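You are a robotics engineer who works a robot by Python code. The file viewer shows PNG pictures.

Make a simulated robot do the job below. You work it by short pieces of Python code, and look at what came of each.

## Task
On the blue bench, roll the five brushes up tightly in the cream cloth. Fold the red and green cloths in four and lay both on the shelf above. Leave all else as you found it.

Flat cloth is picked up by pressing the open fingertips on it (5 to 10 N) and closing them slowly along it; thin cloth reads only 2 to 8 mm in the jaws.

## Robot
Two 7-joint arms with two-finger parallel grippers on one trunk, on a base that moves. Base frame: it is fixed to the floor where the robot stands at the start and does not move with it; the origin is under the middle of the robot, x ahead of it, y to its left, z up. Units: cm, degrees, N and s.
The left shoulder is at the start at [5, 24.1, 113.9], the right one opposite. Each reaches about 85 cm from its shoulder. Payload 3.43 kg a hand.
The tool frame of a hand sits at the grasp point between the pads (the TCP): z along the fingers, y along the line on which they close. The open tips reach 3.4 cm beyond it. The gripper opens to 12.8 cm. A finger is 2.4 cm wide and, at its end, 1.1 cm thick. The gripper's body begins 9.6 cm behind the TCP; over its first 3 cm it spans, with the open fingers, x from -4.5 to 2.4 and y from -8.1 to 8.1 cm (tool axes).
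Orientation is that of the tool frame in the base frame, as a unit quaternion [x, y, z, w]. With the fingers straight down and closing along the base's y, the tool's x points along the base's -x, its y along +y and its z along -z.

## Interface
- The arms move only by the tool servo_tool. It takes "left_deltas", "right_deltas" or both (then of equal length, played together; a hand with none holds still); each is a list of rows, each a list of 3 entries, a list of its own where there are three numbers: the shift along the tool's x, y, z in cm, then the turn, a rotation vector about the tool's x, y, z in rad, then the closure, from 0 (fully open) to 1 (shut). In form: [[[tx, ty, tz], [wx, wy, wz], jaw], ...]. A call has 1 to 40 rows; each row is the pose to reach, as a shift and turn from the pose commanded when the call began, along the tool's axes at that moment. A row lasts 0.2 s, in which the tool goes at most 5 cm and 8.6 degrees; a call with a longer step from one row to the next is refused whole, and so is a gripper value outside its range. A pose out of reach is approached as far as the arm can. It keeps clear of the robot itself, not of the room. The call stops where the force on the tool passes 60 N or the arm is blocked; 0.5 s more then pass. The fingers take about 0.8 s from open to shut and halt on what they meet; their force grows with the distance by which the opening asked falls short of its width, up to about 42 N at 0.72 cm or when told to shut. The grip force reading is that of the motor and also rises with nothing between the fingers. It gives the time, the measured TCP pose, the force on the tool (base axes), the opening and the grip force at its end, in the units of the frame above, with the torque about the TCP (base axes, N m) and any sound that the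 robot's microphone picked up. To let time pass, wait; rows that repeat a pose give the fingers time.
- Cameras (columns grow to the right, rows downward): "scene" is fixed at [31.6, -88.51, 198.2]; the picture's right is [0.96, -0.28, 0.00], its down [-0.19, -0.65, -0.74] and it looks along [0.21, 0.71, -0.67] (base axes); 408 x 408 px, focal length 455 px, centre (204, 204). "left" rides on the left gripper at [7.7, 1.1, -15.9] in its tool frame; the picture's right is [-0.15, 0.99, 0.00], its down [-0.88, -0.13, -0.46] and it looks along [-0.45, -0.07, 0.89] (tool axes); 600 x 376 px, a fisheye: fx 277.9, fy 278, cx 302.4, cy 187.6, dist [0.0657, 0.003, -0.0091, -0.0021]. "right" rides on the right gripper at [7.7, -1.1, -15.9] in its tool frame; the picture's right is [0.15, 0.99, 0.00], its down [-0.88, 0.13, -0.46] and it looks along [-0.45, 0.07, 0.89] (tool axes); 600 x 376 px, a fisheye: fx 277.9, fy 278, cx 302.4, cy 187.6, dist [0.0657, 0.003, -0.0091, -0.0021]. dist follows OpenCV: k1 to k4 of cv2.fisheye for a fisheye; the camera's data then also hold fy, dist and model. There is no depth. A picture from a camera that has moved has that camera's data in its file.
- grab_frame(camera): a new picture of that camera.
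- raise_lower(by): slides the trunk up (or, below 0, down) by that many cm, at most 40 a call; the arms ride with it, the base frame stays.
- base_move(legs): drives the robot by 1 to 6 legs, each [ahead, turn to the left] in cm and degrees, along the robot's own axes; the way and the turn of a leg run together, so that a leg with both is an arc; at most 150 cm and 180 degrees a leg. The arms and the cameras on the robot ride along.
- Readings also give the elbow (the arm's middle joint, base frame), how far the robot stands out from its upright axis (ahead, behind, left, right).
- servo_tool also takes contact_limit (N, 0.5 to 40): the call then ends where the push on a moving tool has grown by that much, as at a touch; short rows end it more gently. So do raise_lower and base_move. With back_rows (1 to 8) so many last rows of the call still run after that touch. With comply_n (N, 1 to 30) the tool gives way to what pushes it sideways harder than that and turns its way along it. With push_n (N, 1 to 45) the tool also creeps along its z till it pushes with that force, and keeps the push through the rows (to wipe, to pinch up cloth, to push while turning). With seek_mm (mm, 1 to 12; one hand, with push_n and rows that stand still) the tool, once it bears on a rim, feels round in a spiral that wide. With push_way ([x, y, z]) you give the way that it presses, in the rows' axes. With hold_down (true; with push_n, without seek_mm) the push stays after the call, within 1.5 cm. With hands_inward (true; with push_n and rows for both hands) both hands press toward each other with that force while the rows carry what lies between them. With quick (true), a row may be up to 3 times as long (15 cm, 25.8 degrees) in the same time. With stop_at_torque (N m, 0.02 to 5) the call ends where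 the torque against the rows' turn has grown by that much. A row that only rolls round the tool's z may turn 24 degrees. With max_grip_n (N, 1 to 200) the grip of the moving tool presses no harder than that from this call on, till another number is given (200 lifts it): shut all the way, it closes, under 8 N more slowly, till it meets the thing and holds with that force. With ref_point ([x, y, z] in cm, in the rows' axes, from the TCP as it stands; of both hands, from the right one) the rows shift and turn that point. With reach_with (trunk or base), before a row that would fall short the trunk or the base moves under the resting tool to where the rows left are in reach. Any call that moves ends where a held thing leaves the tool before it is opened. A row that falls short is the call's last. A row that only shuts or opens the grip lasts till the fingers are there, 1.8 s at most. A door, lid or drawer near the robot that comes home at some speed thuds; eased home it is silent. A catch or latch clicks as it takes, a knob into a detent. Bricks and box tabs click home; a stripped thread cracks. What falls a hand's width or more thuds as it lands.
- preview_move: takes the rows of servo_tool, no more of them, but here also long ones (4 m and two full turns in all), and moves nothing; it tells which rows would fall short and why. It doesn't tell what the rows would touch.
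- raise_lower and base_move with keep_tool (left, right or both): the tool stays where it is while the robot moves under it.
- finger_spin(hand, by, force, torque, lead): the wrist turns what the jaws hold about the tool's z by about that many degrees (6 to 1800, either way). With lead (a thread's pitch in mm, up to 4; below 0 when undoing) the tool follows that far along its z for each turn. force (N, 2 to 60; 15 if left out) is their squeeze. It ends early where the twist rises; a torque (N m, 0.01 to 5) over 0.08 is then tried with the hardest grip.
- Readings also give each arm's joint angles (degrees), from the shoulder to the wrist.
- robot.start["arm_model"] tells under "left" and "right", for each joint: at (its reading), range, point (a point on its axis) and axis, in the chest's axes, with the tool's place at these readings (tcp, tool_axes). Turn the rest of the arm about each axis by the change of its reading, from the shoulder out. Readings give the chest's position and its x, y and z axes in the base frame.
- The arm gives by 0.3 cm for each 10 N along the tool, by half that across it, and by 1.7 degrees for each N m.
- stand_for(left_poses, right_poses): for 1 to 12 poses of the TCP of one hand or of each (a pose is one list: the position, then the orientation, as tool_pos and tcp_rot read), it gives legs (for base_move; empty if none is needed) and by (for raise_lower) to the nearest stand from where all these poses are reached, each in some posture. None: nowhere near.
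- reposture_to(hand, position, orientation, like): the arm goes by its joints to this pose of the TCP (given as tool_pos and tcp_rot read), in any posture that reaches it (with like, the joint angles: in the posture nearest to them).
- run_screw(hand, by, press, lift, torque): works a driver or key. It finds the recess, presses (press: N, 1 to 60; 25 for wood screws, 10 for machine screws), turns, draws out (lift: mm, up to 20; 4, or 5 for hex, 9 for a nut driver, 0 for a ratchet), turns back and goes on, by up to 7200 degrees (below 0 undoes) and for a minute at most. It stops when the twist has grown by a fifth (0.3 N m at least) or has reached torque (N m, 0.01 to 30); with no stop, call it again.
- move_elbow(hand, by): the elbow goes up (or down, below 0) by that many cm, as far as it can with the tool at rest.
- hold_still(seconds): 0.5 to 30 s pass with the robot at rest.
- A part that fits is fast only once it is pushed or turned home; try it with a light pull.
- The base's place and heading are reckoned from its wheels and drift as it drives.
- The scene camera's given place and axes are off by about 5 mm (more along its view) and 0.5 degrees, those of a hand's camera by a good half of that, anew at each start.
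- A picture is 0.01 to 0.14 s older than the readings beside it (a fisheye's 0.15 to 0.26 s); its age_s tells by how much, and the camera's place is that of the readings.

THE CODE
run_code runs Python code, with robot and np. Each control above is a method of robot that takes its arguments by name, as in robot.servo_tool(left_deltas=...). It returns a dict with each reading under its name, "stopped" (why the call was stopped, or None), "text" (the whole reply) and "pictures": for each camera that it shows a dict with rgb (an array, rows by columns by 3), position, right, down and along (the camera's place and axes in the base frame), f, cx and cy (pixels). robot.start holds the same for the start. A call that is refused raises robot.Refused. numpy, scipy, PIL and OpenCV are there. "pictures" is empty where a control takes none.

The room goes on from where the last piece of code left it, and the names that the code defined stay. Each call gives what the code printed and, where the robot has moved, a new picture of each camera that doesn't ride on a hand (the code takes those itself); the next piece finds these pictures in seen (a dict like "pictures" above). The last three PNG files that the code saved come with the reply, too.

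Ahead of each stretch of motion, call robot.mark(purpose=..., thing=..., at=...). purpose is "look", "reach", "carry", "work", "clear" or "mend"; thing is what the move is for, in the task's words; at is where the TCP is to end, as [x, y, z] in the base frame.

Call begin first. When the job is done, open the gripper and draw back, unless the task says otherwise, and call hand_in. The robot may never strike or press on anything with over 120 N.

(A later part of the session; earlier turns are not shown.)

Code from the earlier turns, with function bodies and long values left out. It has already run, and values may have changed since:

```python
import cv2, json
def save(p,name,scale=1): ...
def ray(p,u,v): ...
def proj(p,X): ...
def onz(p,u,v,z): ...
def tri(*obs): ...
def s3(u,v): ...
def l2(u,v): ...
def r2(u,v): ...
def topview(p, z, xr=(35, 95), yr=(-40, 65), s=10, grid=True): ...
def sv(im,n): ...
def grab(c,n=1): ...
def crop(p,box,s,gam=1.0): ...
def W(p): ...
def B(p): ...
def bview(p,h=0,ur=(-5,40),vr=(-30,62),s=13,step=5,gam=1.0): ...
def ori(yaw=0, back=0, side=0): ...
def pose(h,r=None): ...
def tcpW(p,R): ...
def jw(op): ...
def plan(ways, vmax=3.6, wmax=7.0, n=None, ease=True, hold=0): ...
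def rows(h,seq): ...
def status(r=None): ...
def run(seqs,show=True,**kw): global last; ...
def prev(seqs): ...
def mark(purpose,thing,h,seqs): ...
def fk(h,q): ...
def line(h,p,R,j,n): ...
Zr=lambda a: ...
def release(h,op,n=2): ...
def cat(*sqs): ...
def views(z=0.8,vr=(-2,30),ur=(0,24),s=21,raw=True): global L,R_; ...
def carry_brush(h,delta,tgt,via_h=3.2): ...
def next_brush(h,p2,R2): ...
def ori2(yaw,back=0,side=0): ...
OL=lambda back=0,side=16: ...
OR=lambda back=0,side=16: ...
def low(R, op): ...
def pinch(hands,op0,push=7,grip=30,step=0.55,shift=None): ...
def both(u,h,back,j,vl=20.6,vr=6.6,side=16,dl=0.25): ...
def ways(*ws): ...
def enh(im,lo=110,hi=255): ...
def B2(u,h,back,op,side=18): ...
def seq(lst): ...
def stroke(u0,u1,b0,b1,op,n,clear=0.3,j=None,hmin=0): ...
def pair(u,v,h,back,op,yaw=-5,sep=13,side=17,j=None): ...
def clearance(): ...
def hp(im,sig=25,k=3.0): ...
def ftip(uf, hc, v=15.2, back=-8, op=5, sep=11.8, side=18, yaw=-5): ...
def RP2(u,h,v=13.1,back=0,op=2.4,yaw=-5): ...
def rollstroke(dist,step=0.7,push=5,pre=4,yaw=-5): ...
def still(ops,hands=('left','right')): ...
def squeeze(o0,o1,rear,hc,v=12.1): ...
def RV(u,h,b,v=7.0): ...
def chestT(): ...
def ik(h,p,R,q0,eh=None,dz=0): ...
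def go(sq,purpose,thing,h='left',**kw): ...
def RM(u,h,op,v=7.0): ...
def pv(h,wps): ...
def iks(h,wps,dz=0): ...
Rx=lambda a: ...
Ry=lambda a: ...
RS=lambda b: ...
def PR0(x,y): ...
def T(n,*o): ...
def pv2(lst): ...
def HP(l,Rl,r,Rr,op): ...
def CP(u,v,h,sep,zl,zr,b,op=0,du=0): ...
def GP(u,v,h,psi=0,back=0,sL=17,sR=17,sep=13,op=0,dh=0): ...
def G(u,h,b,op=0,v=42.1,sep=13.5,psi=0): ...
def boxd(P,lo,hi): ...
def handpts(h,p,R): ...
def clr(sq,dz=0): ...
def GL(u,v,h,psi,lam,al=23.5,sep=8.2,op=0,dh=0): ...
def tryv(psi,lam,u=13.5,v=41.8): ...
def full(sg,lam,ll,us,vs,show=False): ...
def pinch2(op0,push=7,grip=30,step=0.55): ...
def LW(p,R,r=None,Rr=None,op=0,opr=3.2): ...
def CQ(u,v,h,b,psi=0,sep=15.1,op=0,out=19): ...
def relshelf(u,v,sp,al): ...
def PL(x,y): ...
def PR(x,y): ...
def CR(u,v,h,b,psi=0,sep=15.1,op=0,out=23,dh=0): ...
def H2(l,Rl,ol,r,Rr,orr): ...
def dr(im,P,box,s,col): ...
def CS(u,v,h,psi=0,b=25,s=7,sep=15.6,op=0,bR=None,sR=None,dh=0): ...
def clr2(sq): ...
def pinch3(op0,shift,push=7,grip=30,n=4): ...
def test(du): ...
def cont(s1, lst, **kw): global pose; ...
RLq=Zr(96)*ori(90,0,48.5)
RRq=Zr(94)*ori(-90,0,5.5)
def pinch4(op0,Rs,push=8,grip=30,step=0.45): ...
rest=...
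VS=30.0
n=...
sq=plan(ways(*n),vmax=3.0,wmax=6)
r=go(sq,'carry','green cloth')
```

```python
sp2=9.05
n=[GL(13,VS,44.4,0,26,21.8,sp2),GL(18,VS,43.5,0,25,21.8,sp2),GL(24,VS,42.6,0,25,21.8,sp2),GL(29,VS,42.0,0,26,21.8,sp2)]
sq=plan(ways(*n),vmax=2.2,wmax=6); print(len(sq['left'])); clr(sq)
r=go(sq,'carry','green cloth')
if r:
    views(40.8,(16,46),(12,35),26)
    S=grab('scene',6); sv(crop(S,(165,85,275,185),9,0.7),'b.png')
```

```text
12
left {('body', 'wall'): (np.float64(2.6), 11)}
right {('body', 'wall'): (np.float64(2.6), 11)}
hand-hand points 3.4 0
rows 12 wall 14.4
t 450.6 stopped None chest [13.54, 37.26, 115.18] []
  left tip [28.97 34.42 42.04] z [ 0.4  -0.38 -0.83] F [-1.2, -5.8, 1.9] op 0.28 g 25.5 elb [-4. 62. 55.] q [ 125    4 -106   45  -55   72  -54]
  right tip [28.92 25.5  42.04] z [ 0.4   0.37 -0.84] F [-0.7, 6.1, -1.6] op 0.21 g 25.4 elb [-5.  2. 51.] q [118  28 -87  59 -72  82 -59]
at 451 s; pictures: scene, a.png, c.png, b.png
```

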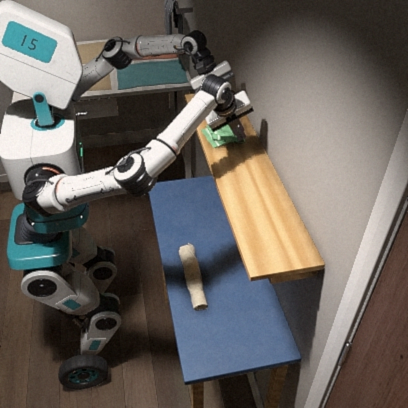

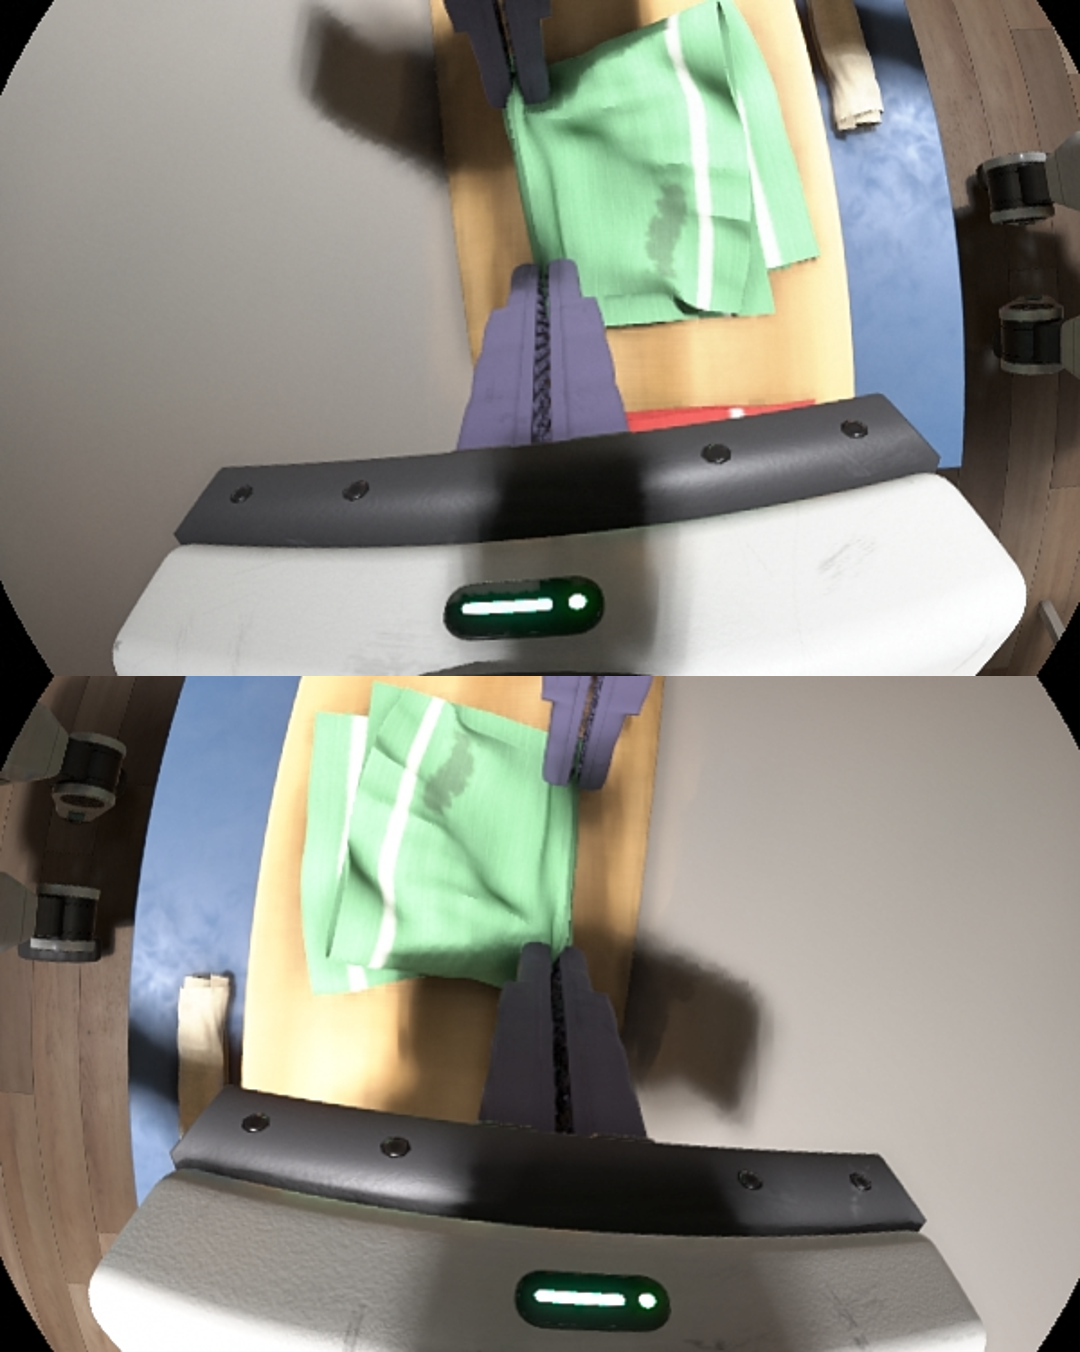

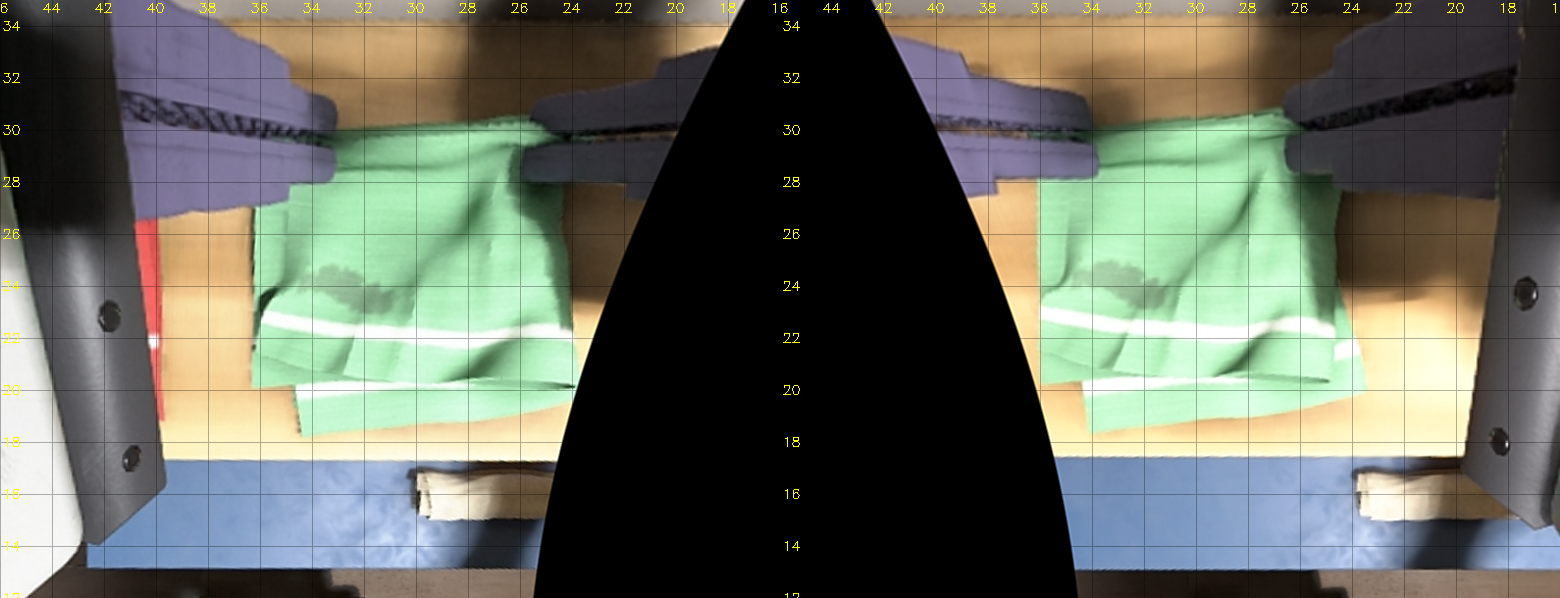

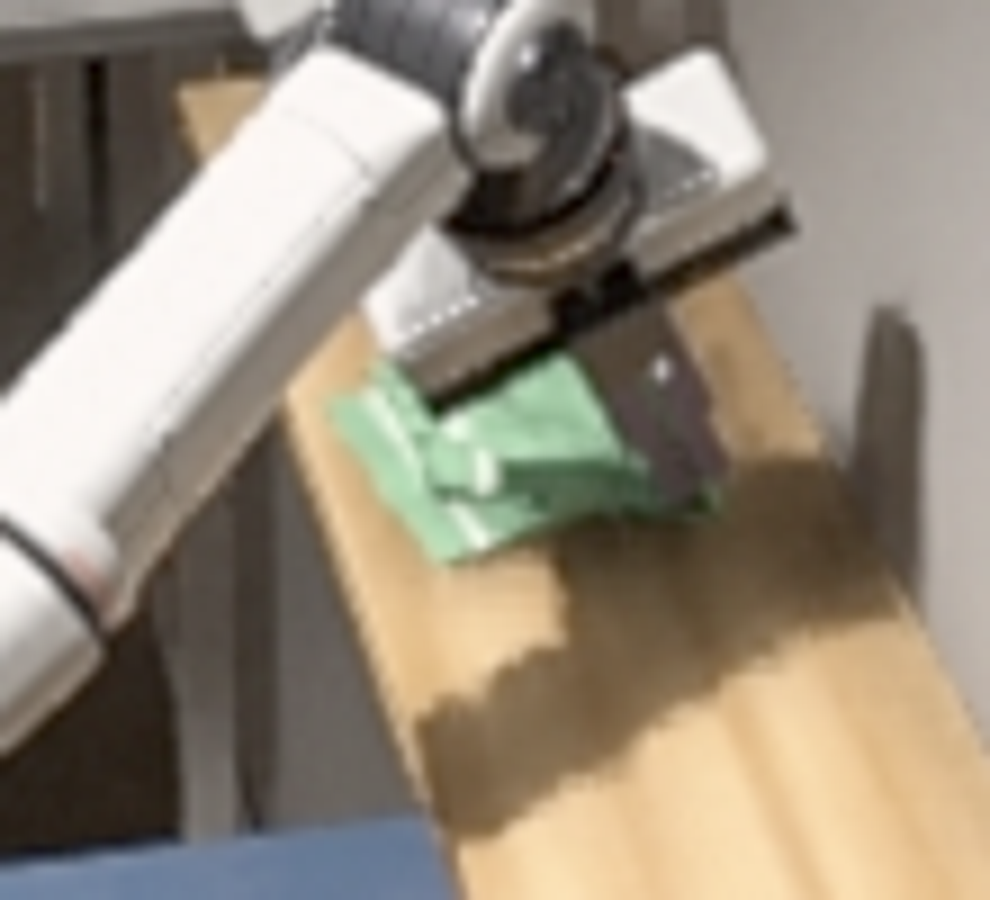

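```python
sq=relshelf(29.4,VS,9.0,21.8); clr(sq)
r=go(sq,'clear','green cloth')
if r:
    views(40.8,(16,56),(12,35),22)
    S=grab('scene',6); sv(crop(S,(165,80,275,180),9,0.7),'b.png')
```

```text
left {('body', 'wall'): (np.float64(1.9), 4)}
right {('body', 'wall'): (np.float64(1.9), 4)}
hand-hand points 3.3 0
rows 10 wall 5.9
t 453.2 stopped None chest [13.55, 37.26, 115.17] []
  left tip [23.67 35.39 47.93] z [ 0.42 -0.36 -0.83] F [0.7, -1.5, 0.7] op 3.25 g 0.1 elb [-8. 65. 59.] q [ 134    8 -105   55  -53   75  -48]
  right tip [23.7  24.59 47.98] z [ 0.43  0.37 -0.83] F [-1.5, 0.4, -0.9] op 3.01 g 0.0 elb [-8. -1. 54.] q [125  32 -86  67 -70  87 -53]
at 453 s; pictures: scene, a.png, c.png, b.png
```

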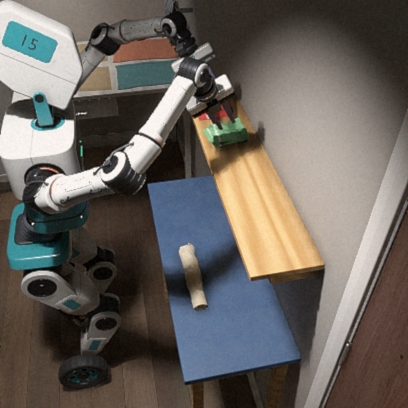

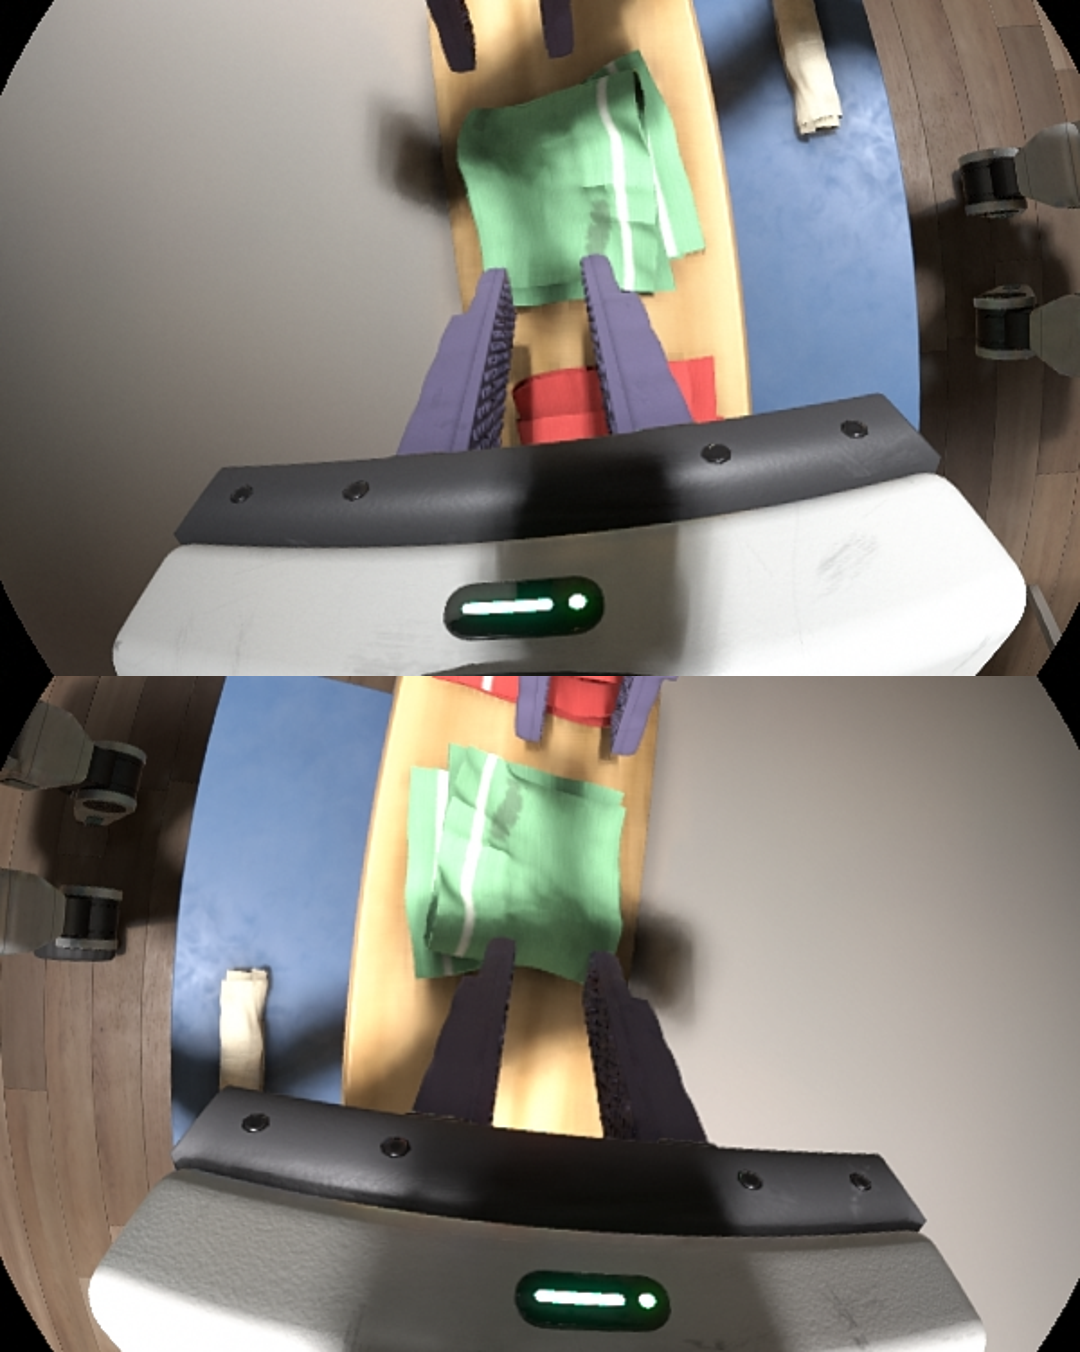

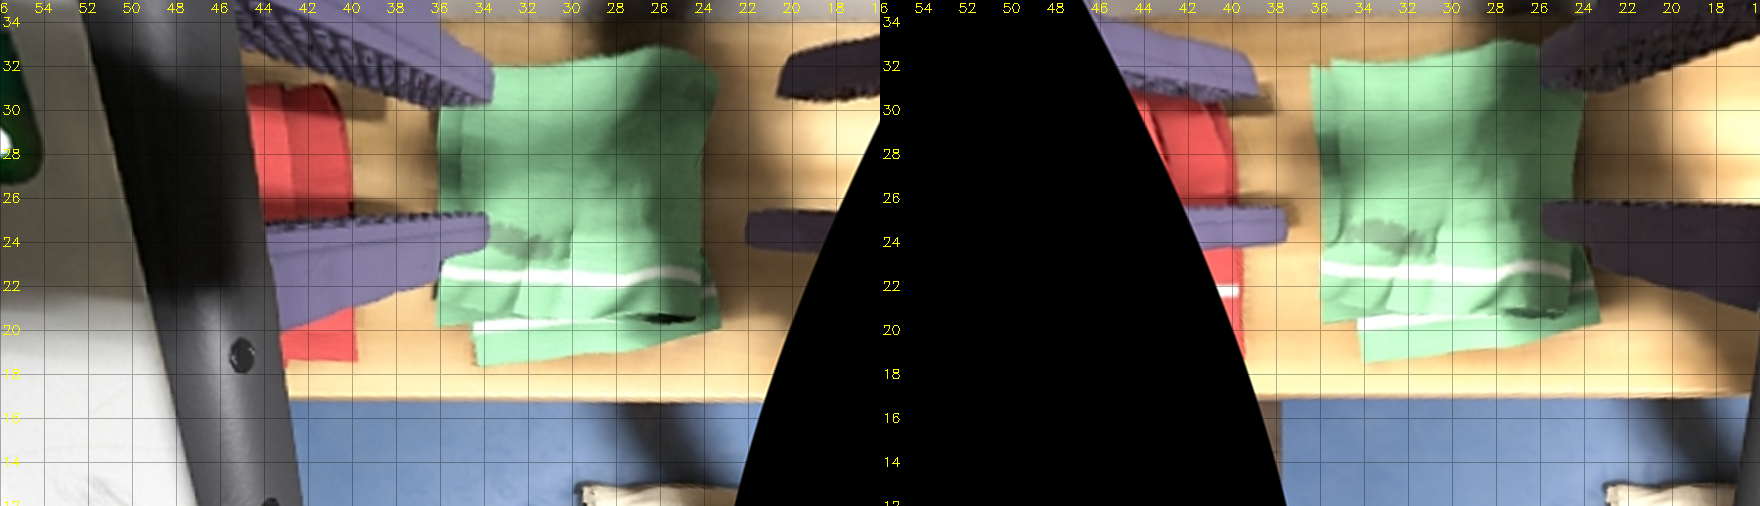

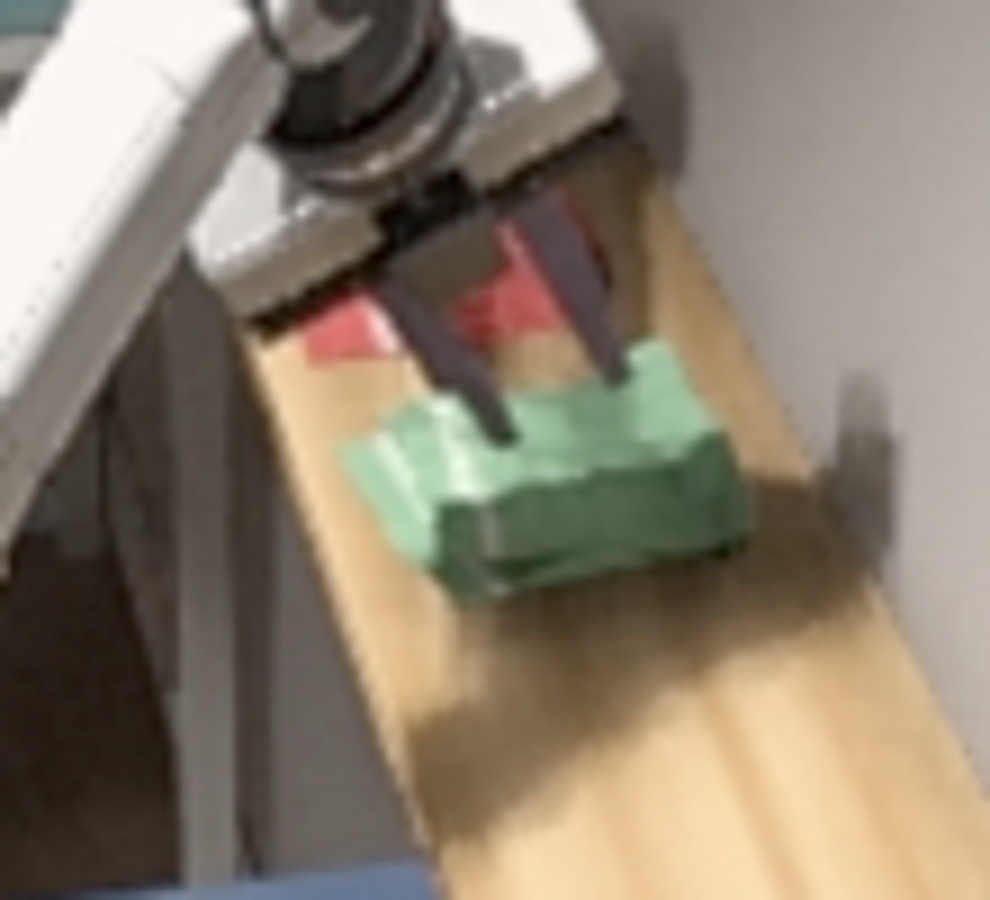

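```python
R_=grab('right',4); L=grab('left',4); S=grab('scene',10)
sv(np.hstack([crop(L,(240,10,410,190),5.5,1.1),crop(R_,(205,20,375,200),5.5,1.1)]),'a.png')
sv(crop(S,(195,110,260,160),16,0.7),'b.png')
sv(np.vstack([np.hstack([bview(P,h,vr=(20,40),ur=(16,35),s=22,step=2) for P in (L,R_)]) for h in (42.2,43.4,44.6)]),'c.png')
```

```text
at 453 s; pictures: a.png, b.png, c.png
```

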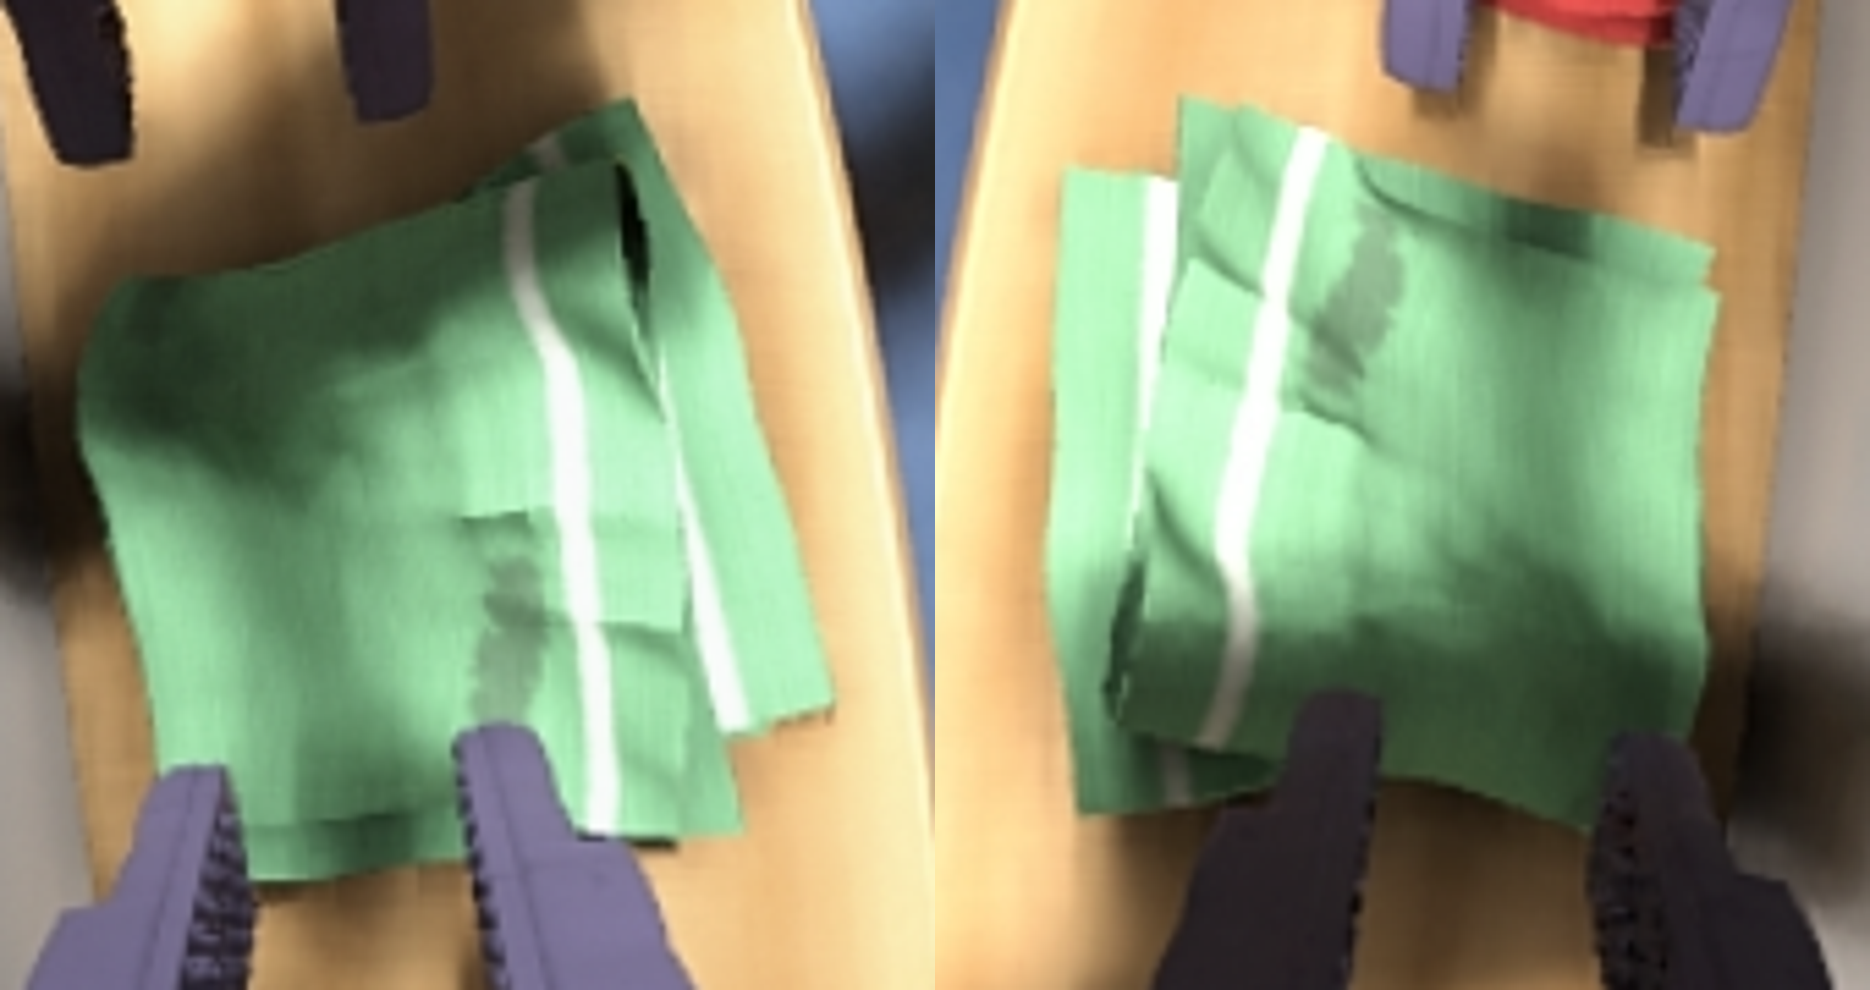

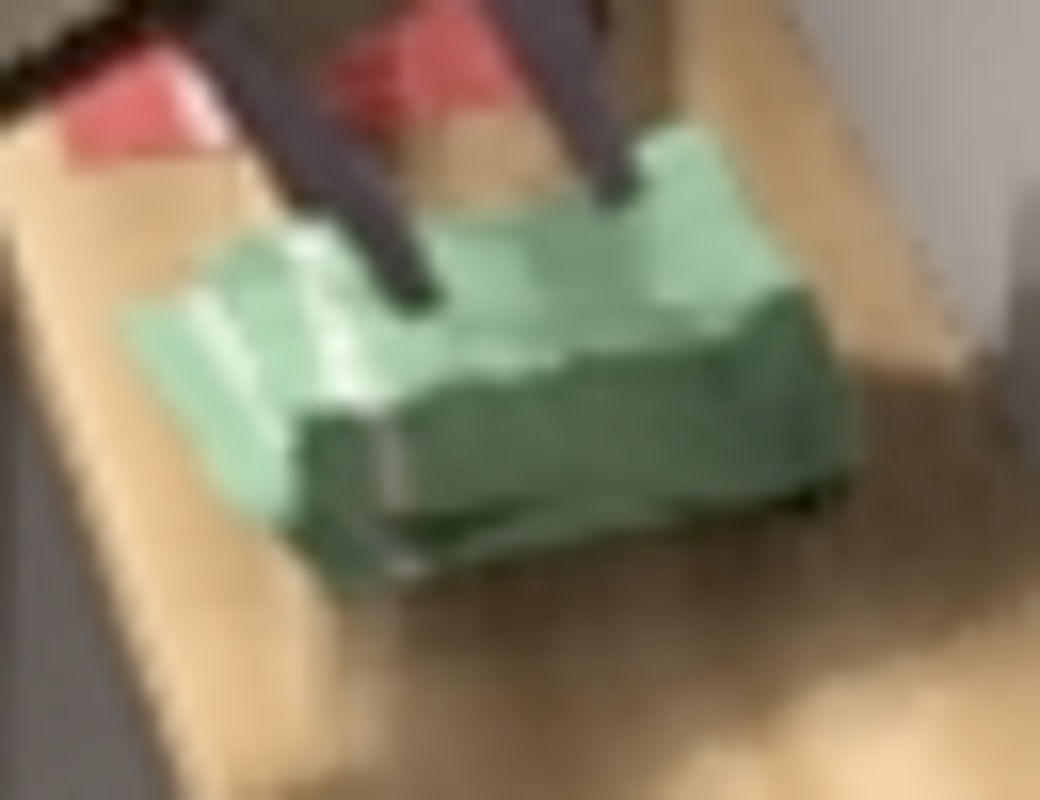

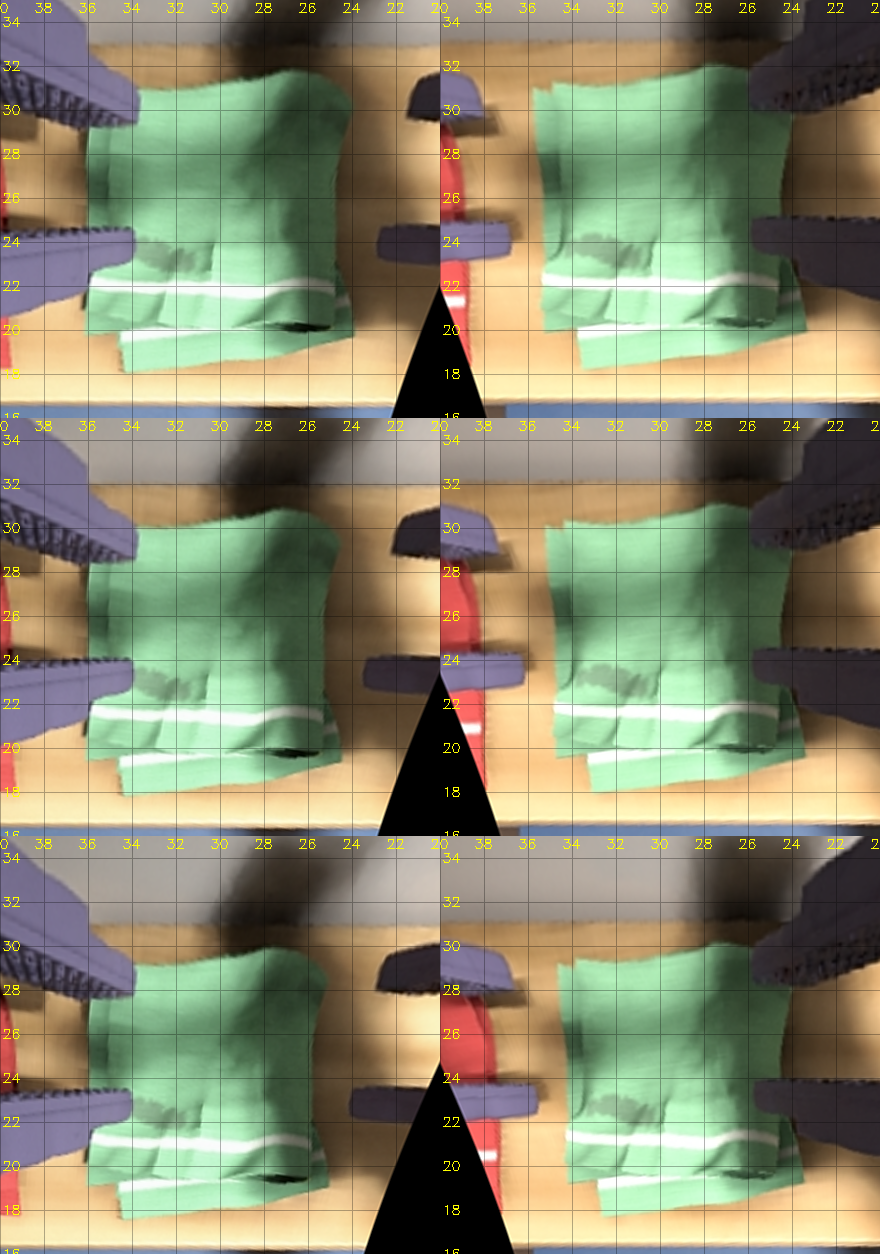

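```python
n=[GL(16,30.5,49.5,0,26,20,15,6.5),GL(4,31,47,0,22,16,26,12.8)]
sq=plan(ways(*n),vmax=3.0,wmax=6); print(len(sq['left'])); clr(sq)
r=go(sq,'clear','green cloth')
if r:
    R_=grab('right',4); L=grab('left',4); S=grab('scene',10)
    sv(np.vstack([crop(L,(0,0,600,376),1.9),crop(R_,(0,0,600,376),1.9)]),'a.png')
    sv(np.hstack([crop(S,(180,82,265,162),11,0.8),crop(S,(165,235,225,315),11,0.8)]),'b.png')
    sv(np.hstack([bview(S,41.2,vr=(18,62),ur=(12,36),s=20,step=2),bview(R_,41.2,vr=(18,62),ur=(12,36),s=20,step=2)]),'c.png')
```

```text
10
left {}
right {}
hand-hand points 5.2 0
rows 10 wall 1.6
t 455.7 stopped None chest [13.56, 37.26, 115.19] []
  left tip [ 4.06 44.04 46.9 ] z [ 0.37 -0.28 -0.89] F [0.9, -0.4, 2.1] op 12.56 g 0.1 elb [-17.  78.  62.] q [ 153   34 -102  100  -48   80  -26]
  right tip [ 4.01 17.89 46.95] z [ 0.36  0.28 -0.89] F [0.2, 1.5, -1.0] op 12.81 g 0.1 elb [-17. -10.  52.] q [137  55 -81 103 -59 101 -34]
at 456 s; pictures: scene, a.png, b.png, c.png
```

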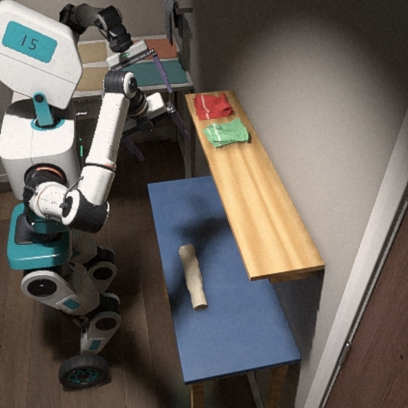

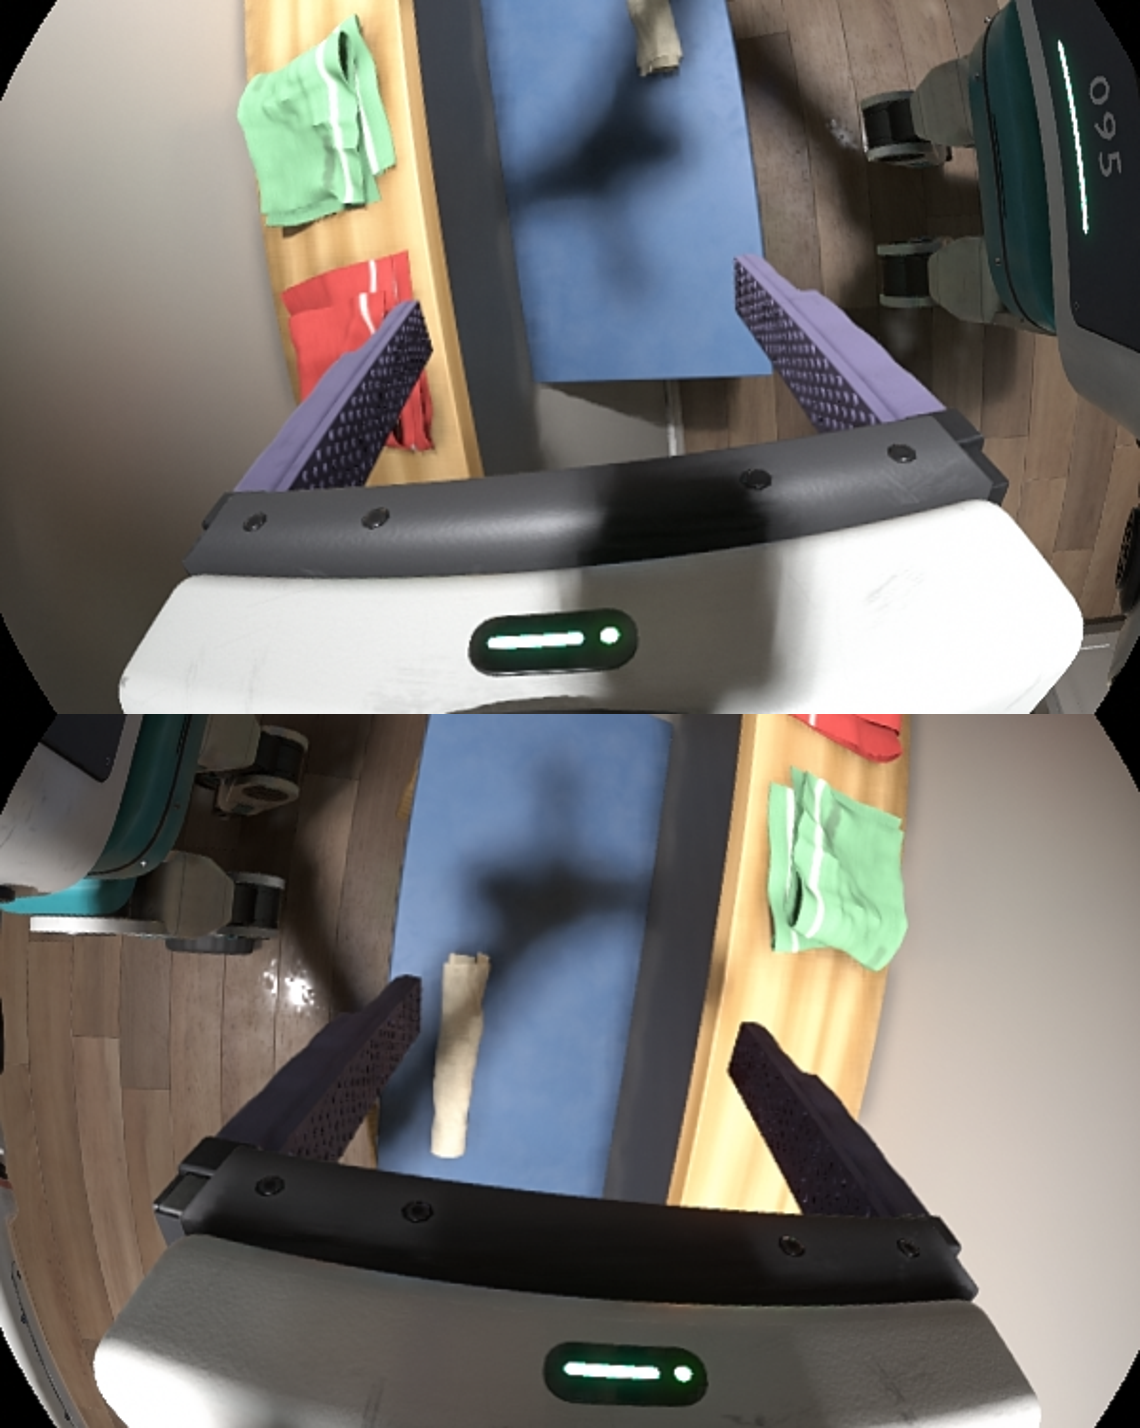

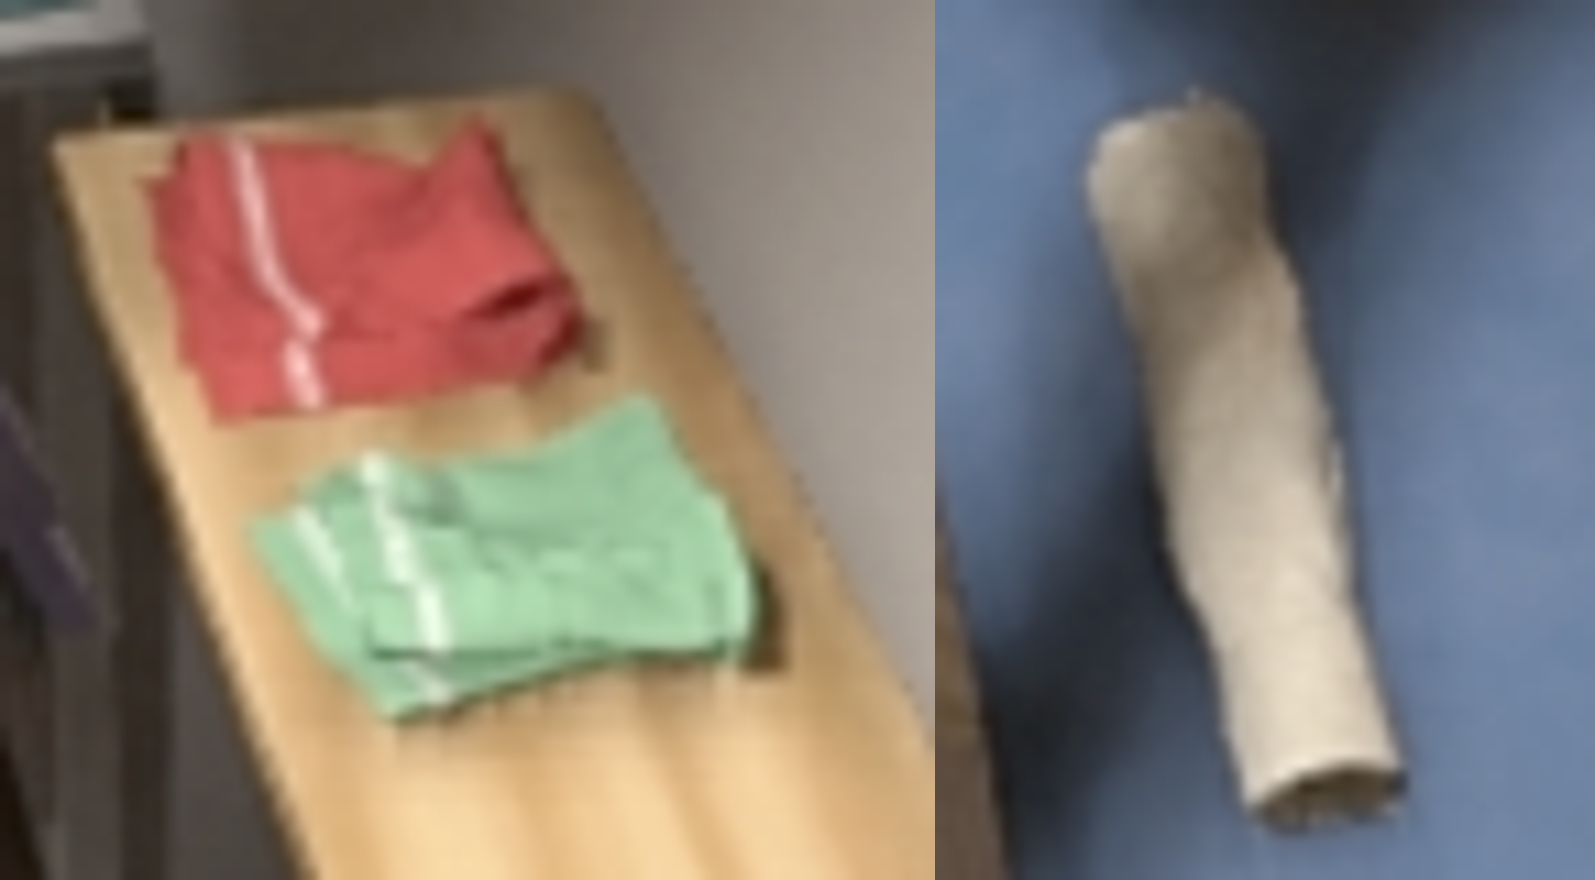

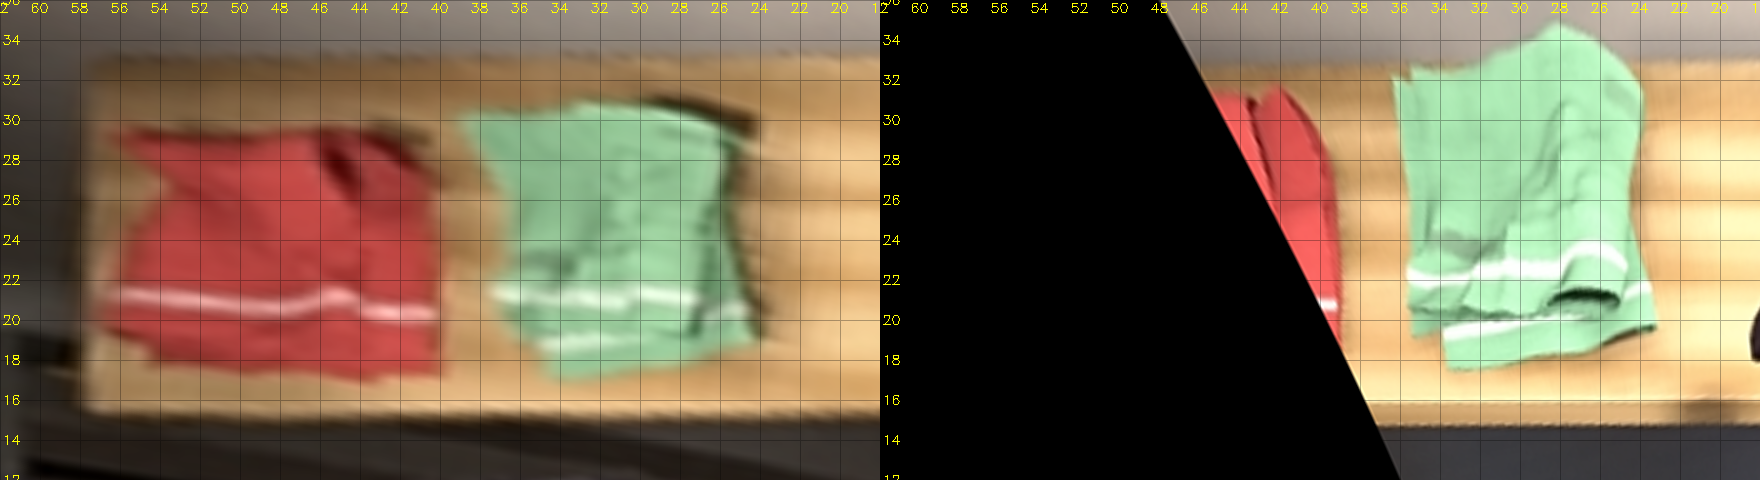

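```python
def gmask(p):
    a=p['rgb'].astype(int); return ((a[...,1]-a[...,0]>18)&(a[...,1]-a[...,2]>14)).astype(np.uint8)
def carve(ps,offs,ur=(17,34),vr=(22,38)):
    U,V_,H=np.meshgrid(np.arange(*ur,0.25),np.arange(*vr,0.25),np.arange(40.3,47,0.2),indexing='ij')
    P=np.stack([U.ravel(),V_.ravel(),H.ravel()],-1); ok=np.ones(len(P),bool)
    for p,o in zip(ps,offs):
        m=cv2.morphologyEx(gmask(p),cv2.MORPH_CLOSE,np.ones((7,7),np.uint8)); uv=proj(p,W(P+o)).round().astype(int)
        ins=(uv[:,0]>=0)&(uv[:,0]<m.shape[1])&(uv[:,1]>=0)&(uv[:,1]<m.shape[0]); t=np.ones(len(P),bool); t[ins]=m[uv[ins,1],uv[ins,0]]>0; ok&=t
    return np.where(ok.reshape(U.shape),H,40.2).max(-1)-40.2
Hm=carve([L,R_,S],[[0,0,0],[0,0,0],[-1.0,1.2,0]])
np.set_printoptions(linewidth=200); print('u rows 17..33, v cols 22..37'); print(Hm[::4,::4].round(1))
print(B(L['position']),B(R_['position']))
L0,R0_,S0=L,R_,S
sv(np.hstack([crop(L,(115,0,225,130),8,1.0),crop(R_,(390,15,500,145),8,1.0)]),'a.png')
```

```text
u rows 17..33, v cols 22..37
[[0.  0.  6.7 6.3 0.  4.9 0.  0.  0.  0.  0.  0.  0.  0.  0.  0. ]
 [0.  3.7 6.7 0.  3.7 4.7 4.5 3.5 2.9 2.3 0.  0.  0.  0.  0.  0. ]
 [0.  0.  6.7 2.5 3.5 4.1 5.1 4.5 3.1 2.5 1.9 1.3 0.3 0.  0.  0. ]
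 [0.  0.  6.7 2.1 3.1 4.5 5.7 5.1 4.5 3.5 2.9 1.9 0.5 0.  0.  0. ]
 [0.  0.  0.9 1.9 3.1 4.7 5.9 4.9 4.3 3.7 3.1 2.5 1.9 1.1 0.  0. ]
 [0.  0.  0.  1.5 3.3 4.7 5.7 5.1 4.5 3.9 3.3 2.3 1.7 1.1 0.3 0. ]
 [0.  0.  0.  1.9 3.3 4.5 5.7 5.1 4.5 3.7 3.1 2.5 1.9 1.3 0.  0. ]
 [0.  0.  0.  1.9 3.3 5.3 5.5 4.9 4.3 3.7 3.1 2.5 1.7 1.1 0.1 0. ]
 [0.  0.  0.  1.9 3.3 5.5 5.7 5.1 4.1 3.5 2.9 2.3 1.7 1.1 0.  0. ]
 [0.  0.  0.  1.7 4.3 5.3 5.9 5.3 4.3 3.7 3.1 2.5 1.5 0.9 0.1 0. ]
 [0.  0.  0.  1.9 4.1 4.9 5.3 5.1 4.7 4.1 3.3 2.7 1.7 1.1 0.1 0. ]
 [0.  0.  0.  2.9 3.9 4.5 4.7 4.5 4.3 3.9 3.9 3.1 2.3 1.5 0.5 0. ]
 [0.  0.  0.  2.9 3.7 4.1 4.3 3.9 3.7 3.3 3.3 3.1 2.7 2.1 0.7 0. ]
 [0.  0.  1.5 2.5 3.1 3.5 3.7 3.1 3.1 2.7 2.5 2.3 2.5 2.3 0.1 0. ]
 [0.  0.  0.  1.7 1.9 2.3 2.5 2.5 2.3 2.1 1.7 1.1 1.3 1.5 0.  0. ]
 [0.  0.  0.  0.  0.  0.  0.  0.  0.3 0.3 0.5 0.3 0.  0.  0.  0. ]
 [0.  0.  0.  0.  0.  0.  0.  0.  0.  0.  0.  0.  0.  0.  0.  0. ]]
[-4.84 42.11 65.58] [-4.83 19.91 65.73]
at 456 s; pictures: a.png
```

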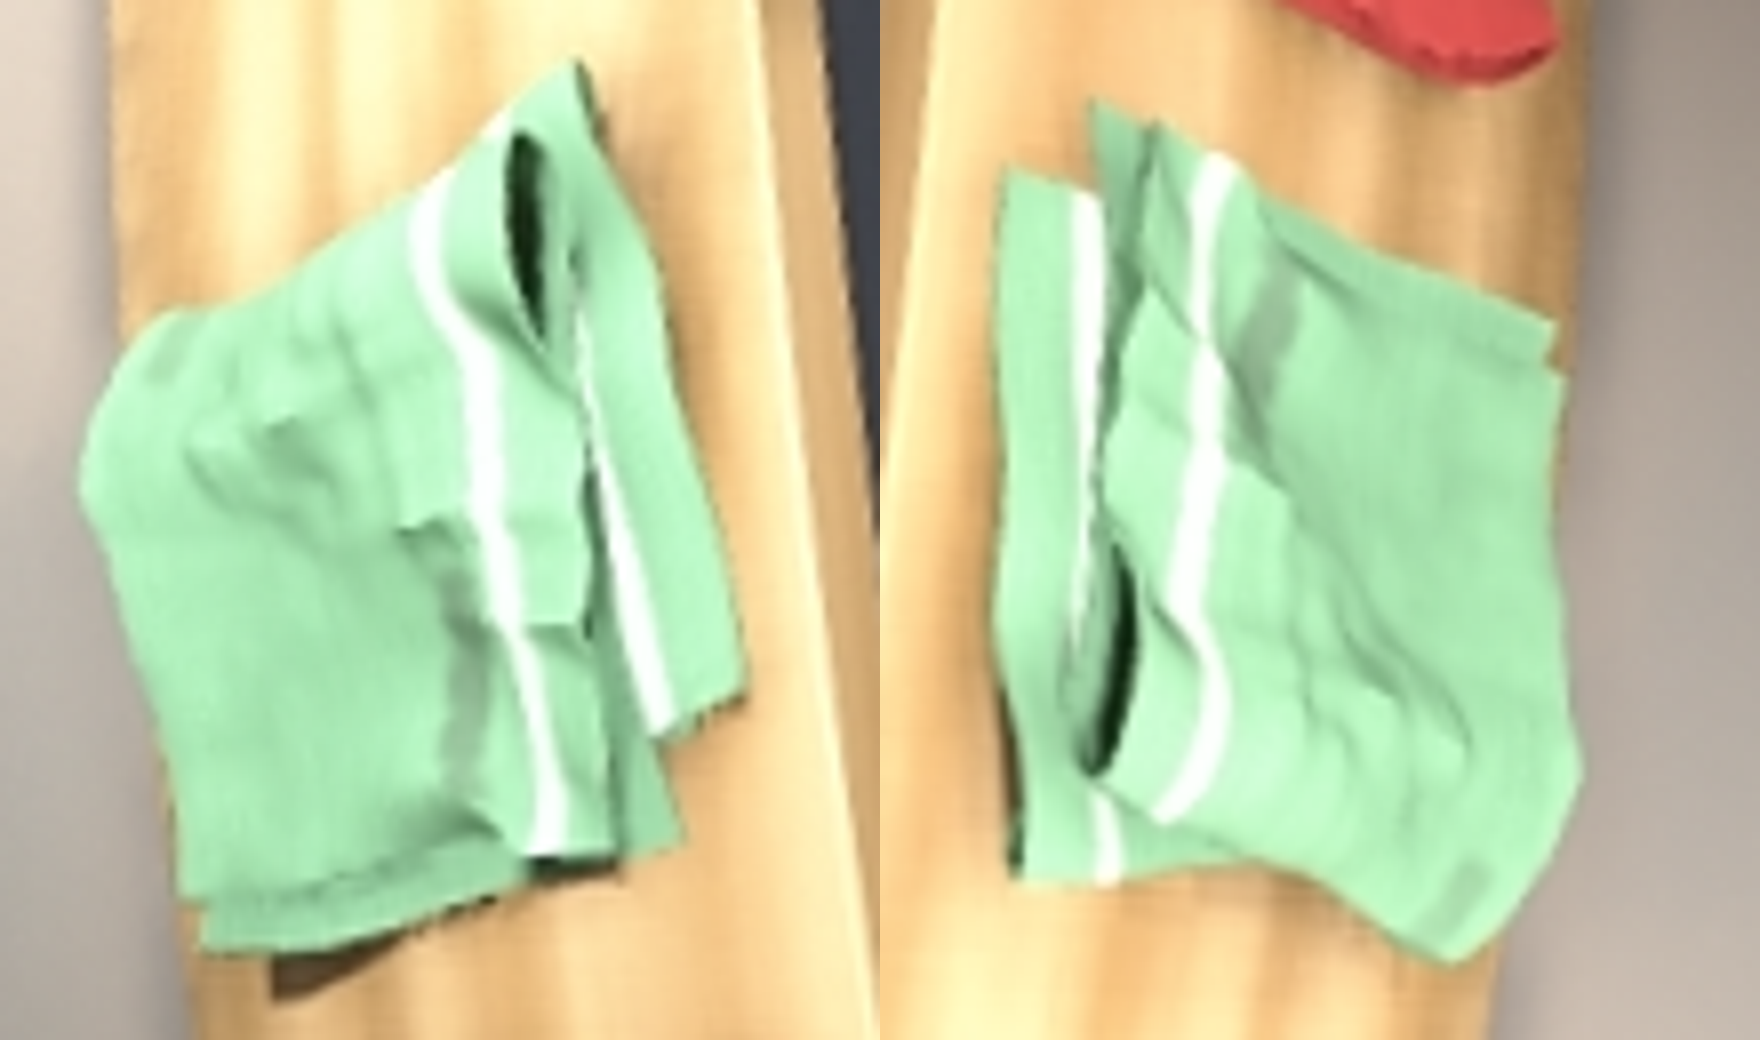

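```python
def tt(n,a,b): T(n,(L,115+a[0]/8-0.5,a[1]/8-0.5),(R_,390+(b[0]-880)/8-0.5,15+b[1]/8-0.5))
tt('peak',(78,485),(1582,772))
tt('stain',(160,368),(1466,897))
tt('dent',(188,445),(1468,750))
tt('ridge',(298,420),(1392,700))
tt('stripe top',(478,345),(1213,660))
tt('far open corner',(205,948),(1555,322))
tt('near low corner',(746,692),(1007,166))
tt('near tube corner',(578,62),(1020,878))
tt('top corner',(612,850),(1158,122))
```

```text
peak [30.4 27.3 43.8] [0.1, 0.1]
stain [30.2 25.  42. ] [0.06, 0.06]
dent [28.4 27.2 42.7] [0.09, 0.09]
ridge [26.2 27.6 42.3] [0.34, 0.34]
stripe top [22.8 27.4 41.3] [0.38, 0.38]
far open corner [30.6 35.7 42.1] [0.07, 0.07]
near low corner [18.6 34.3 40. ] [0.08, 0.08]
near tube corner [20.1 23.3 40.7] [0.13, 0.13]
top corner [21.4 36.1 40.4] [0.04, 0.04]
at 456 s; pictures: none, as the robot has not moved
```

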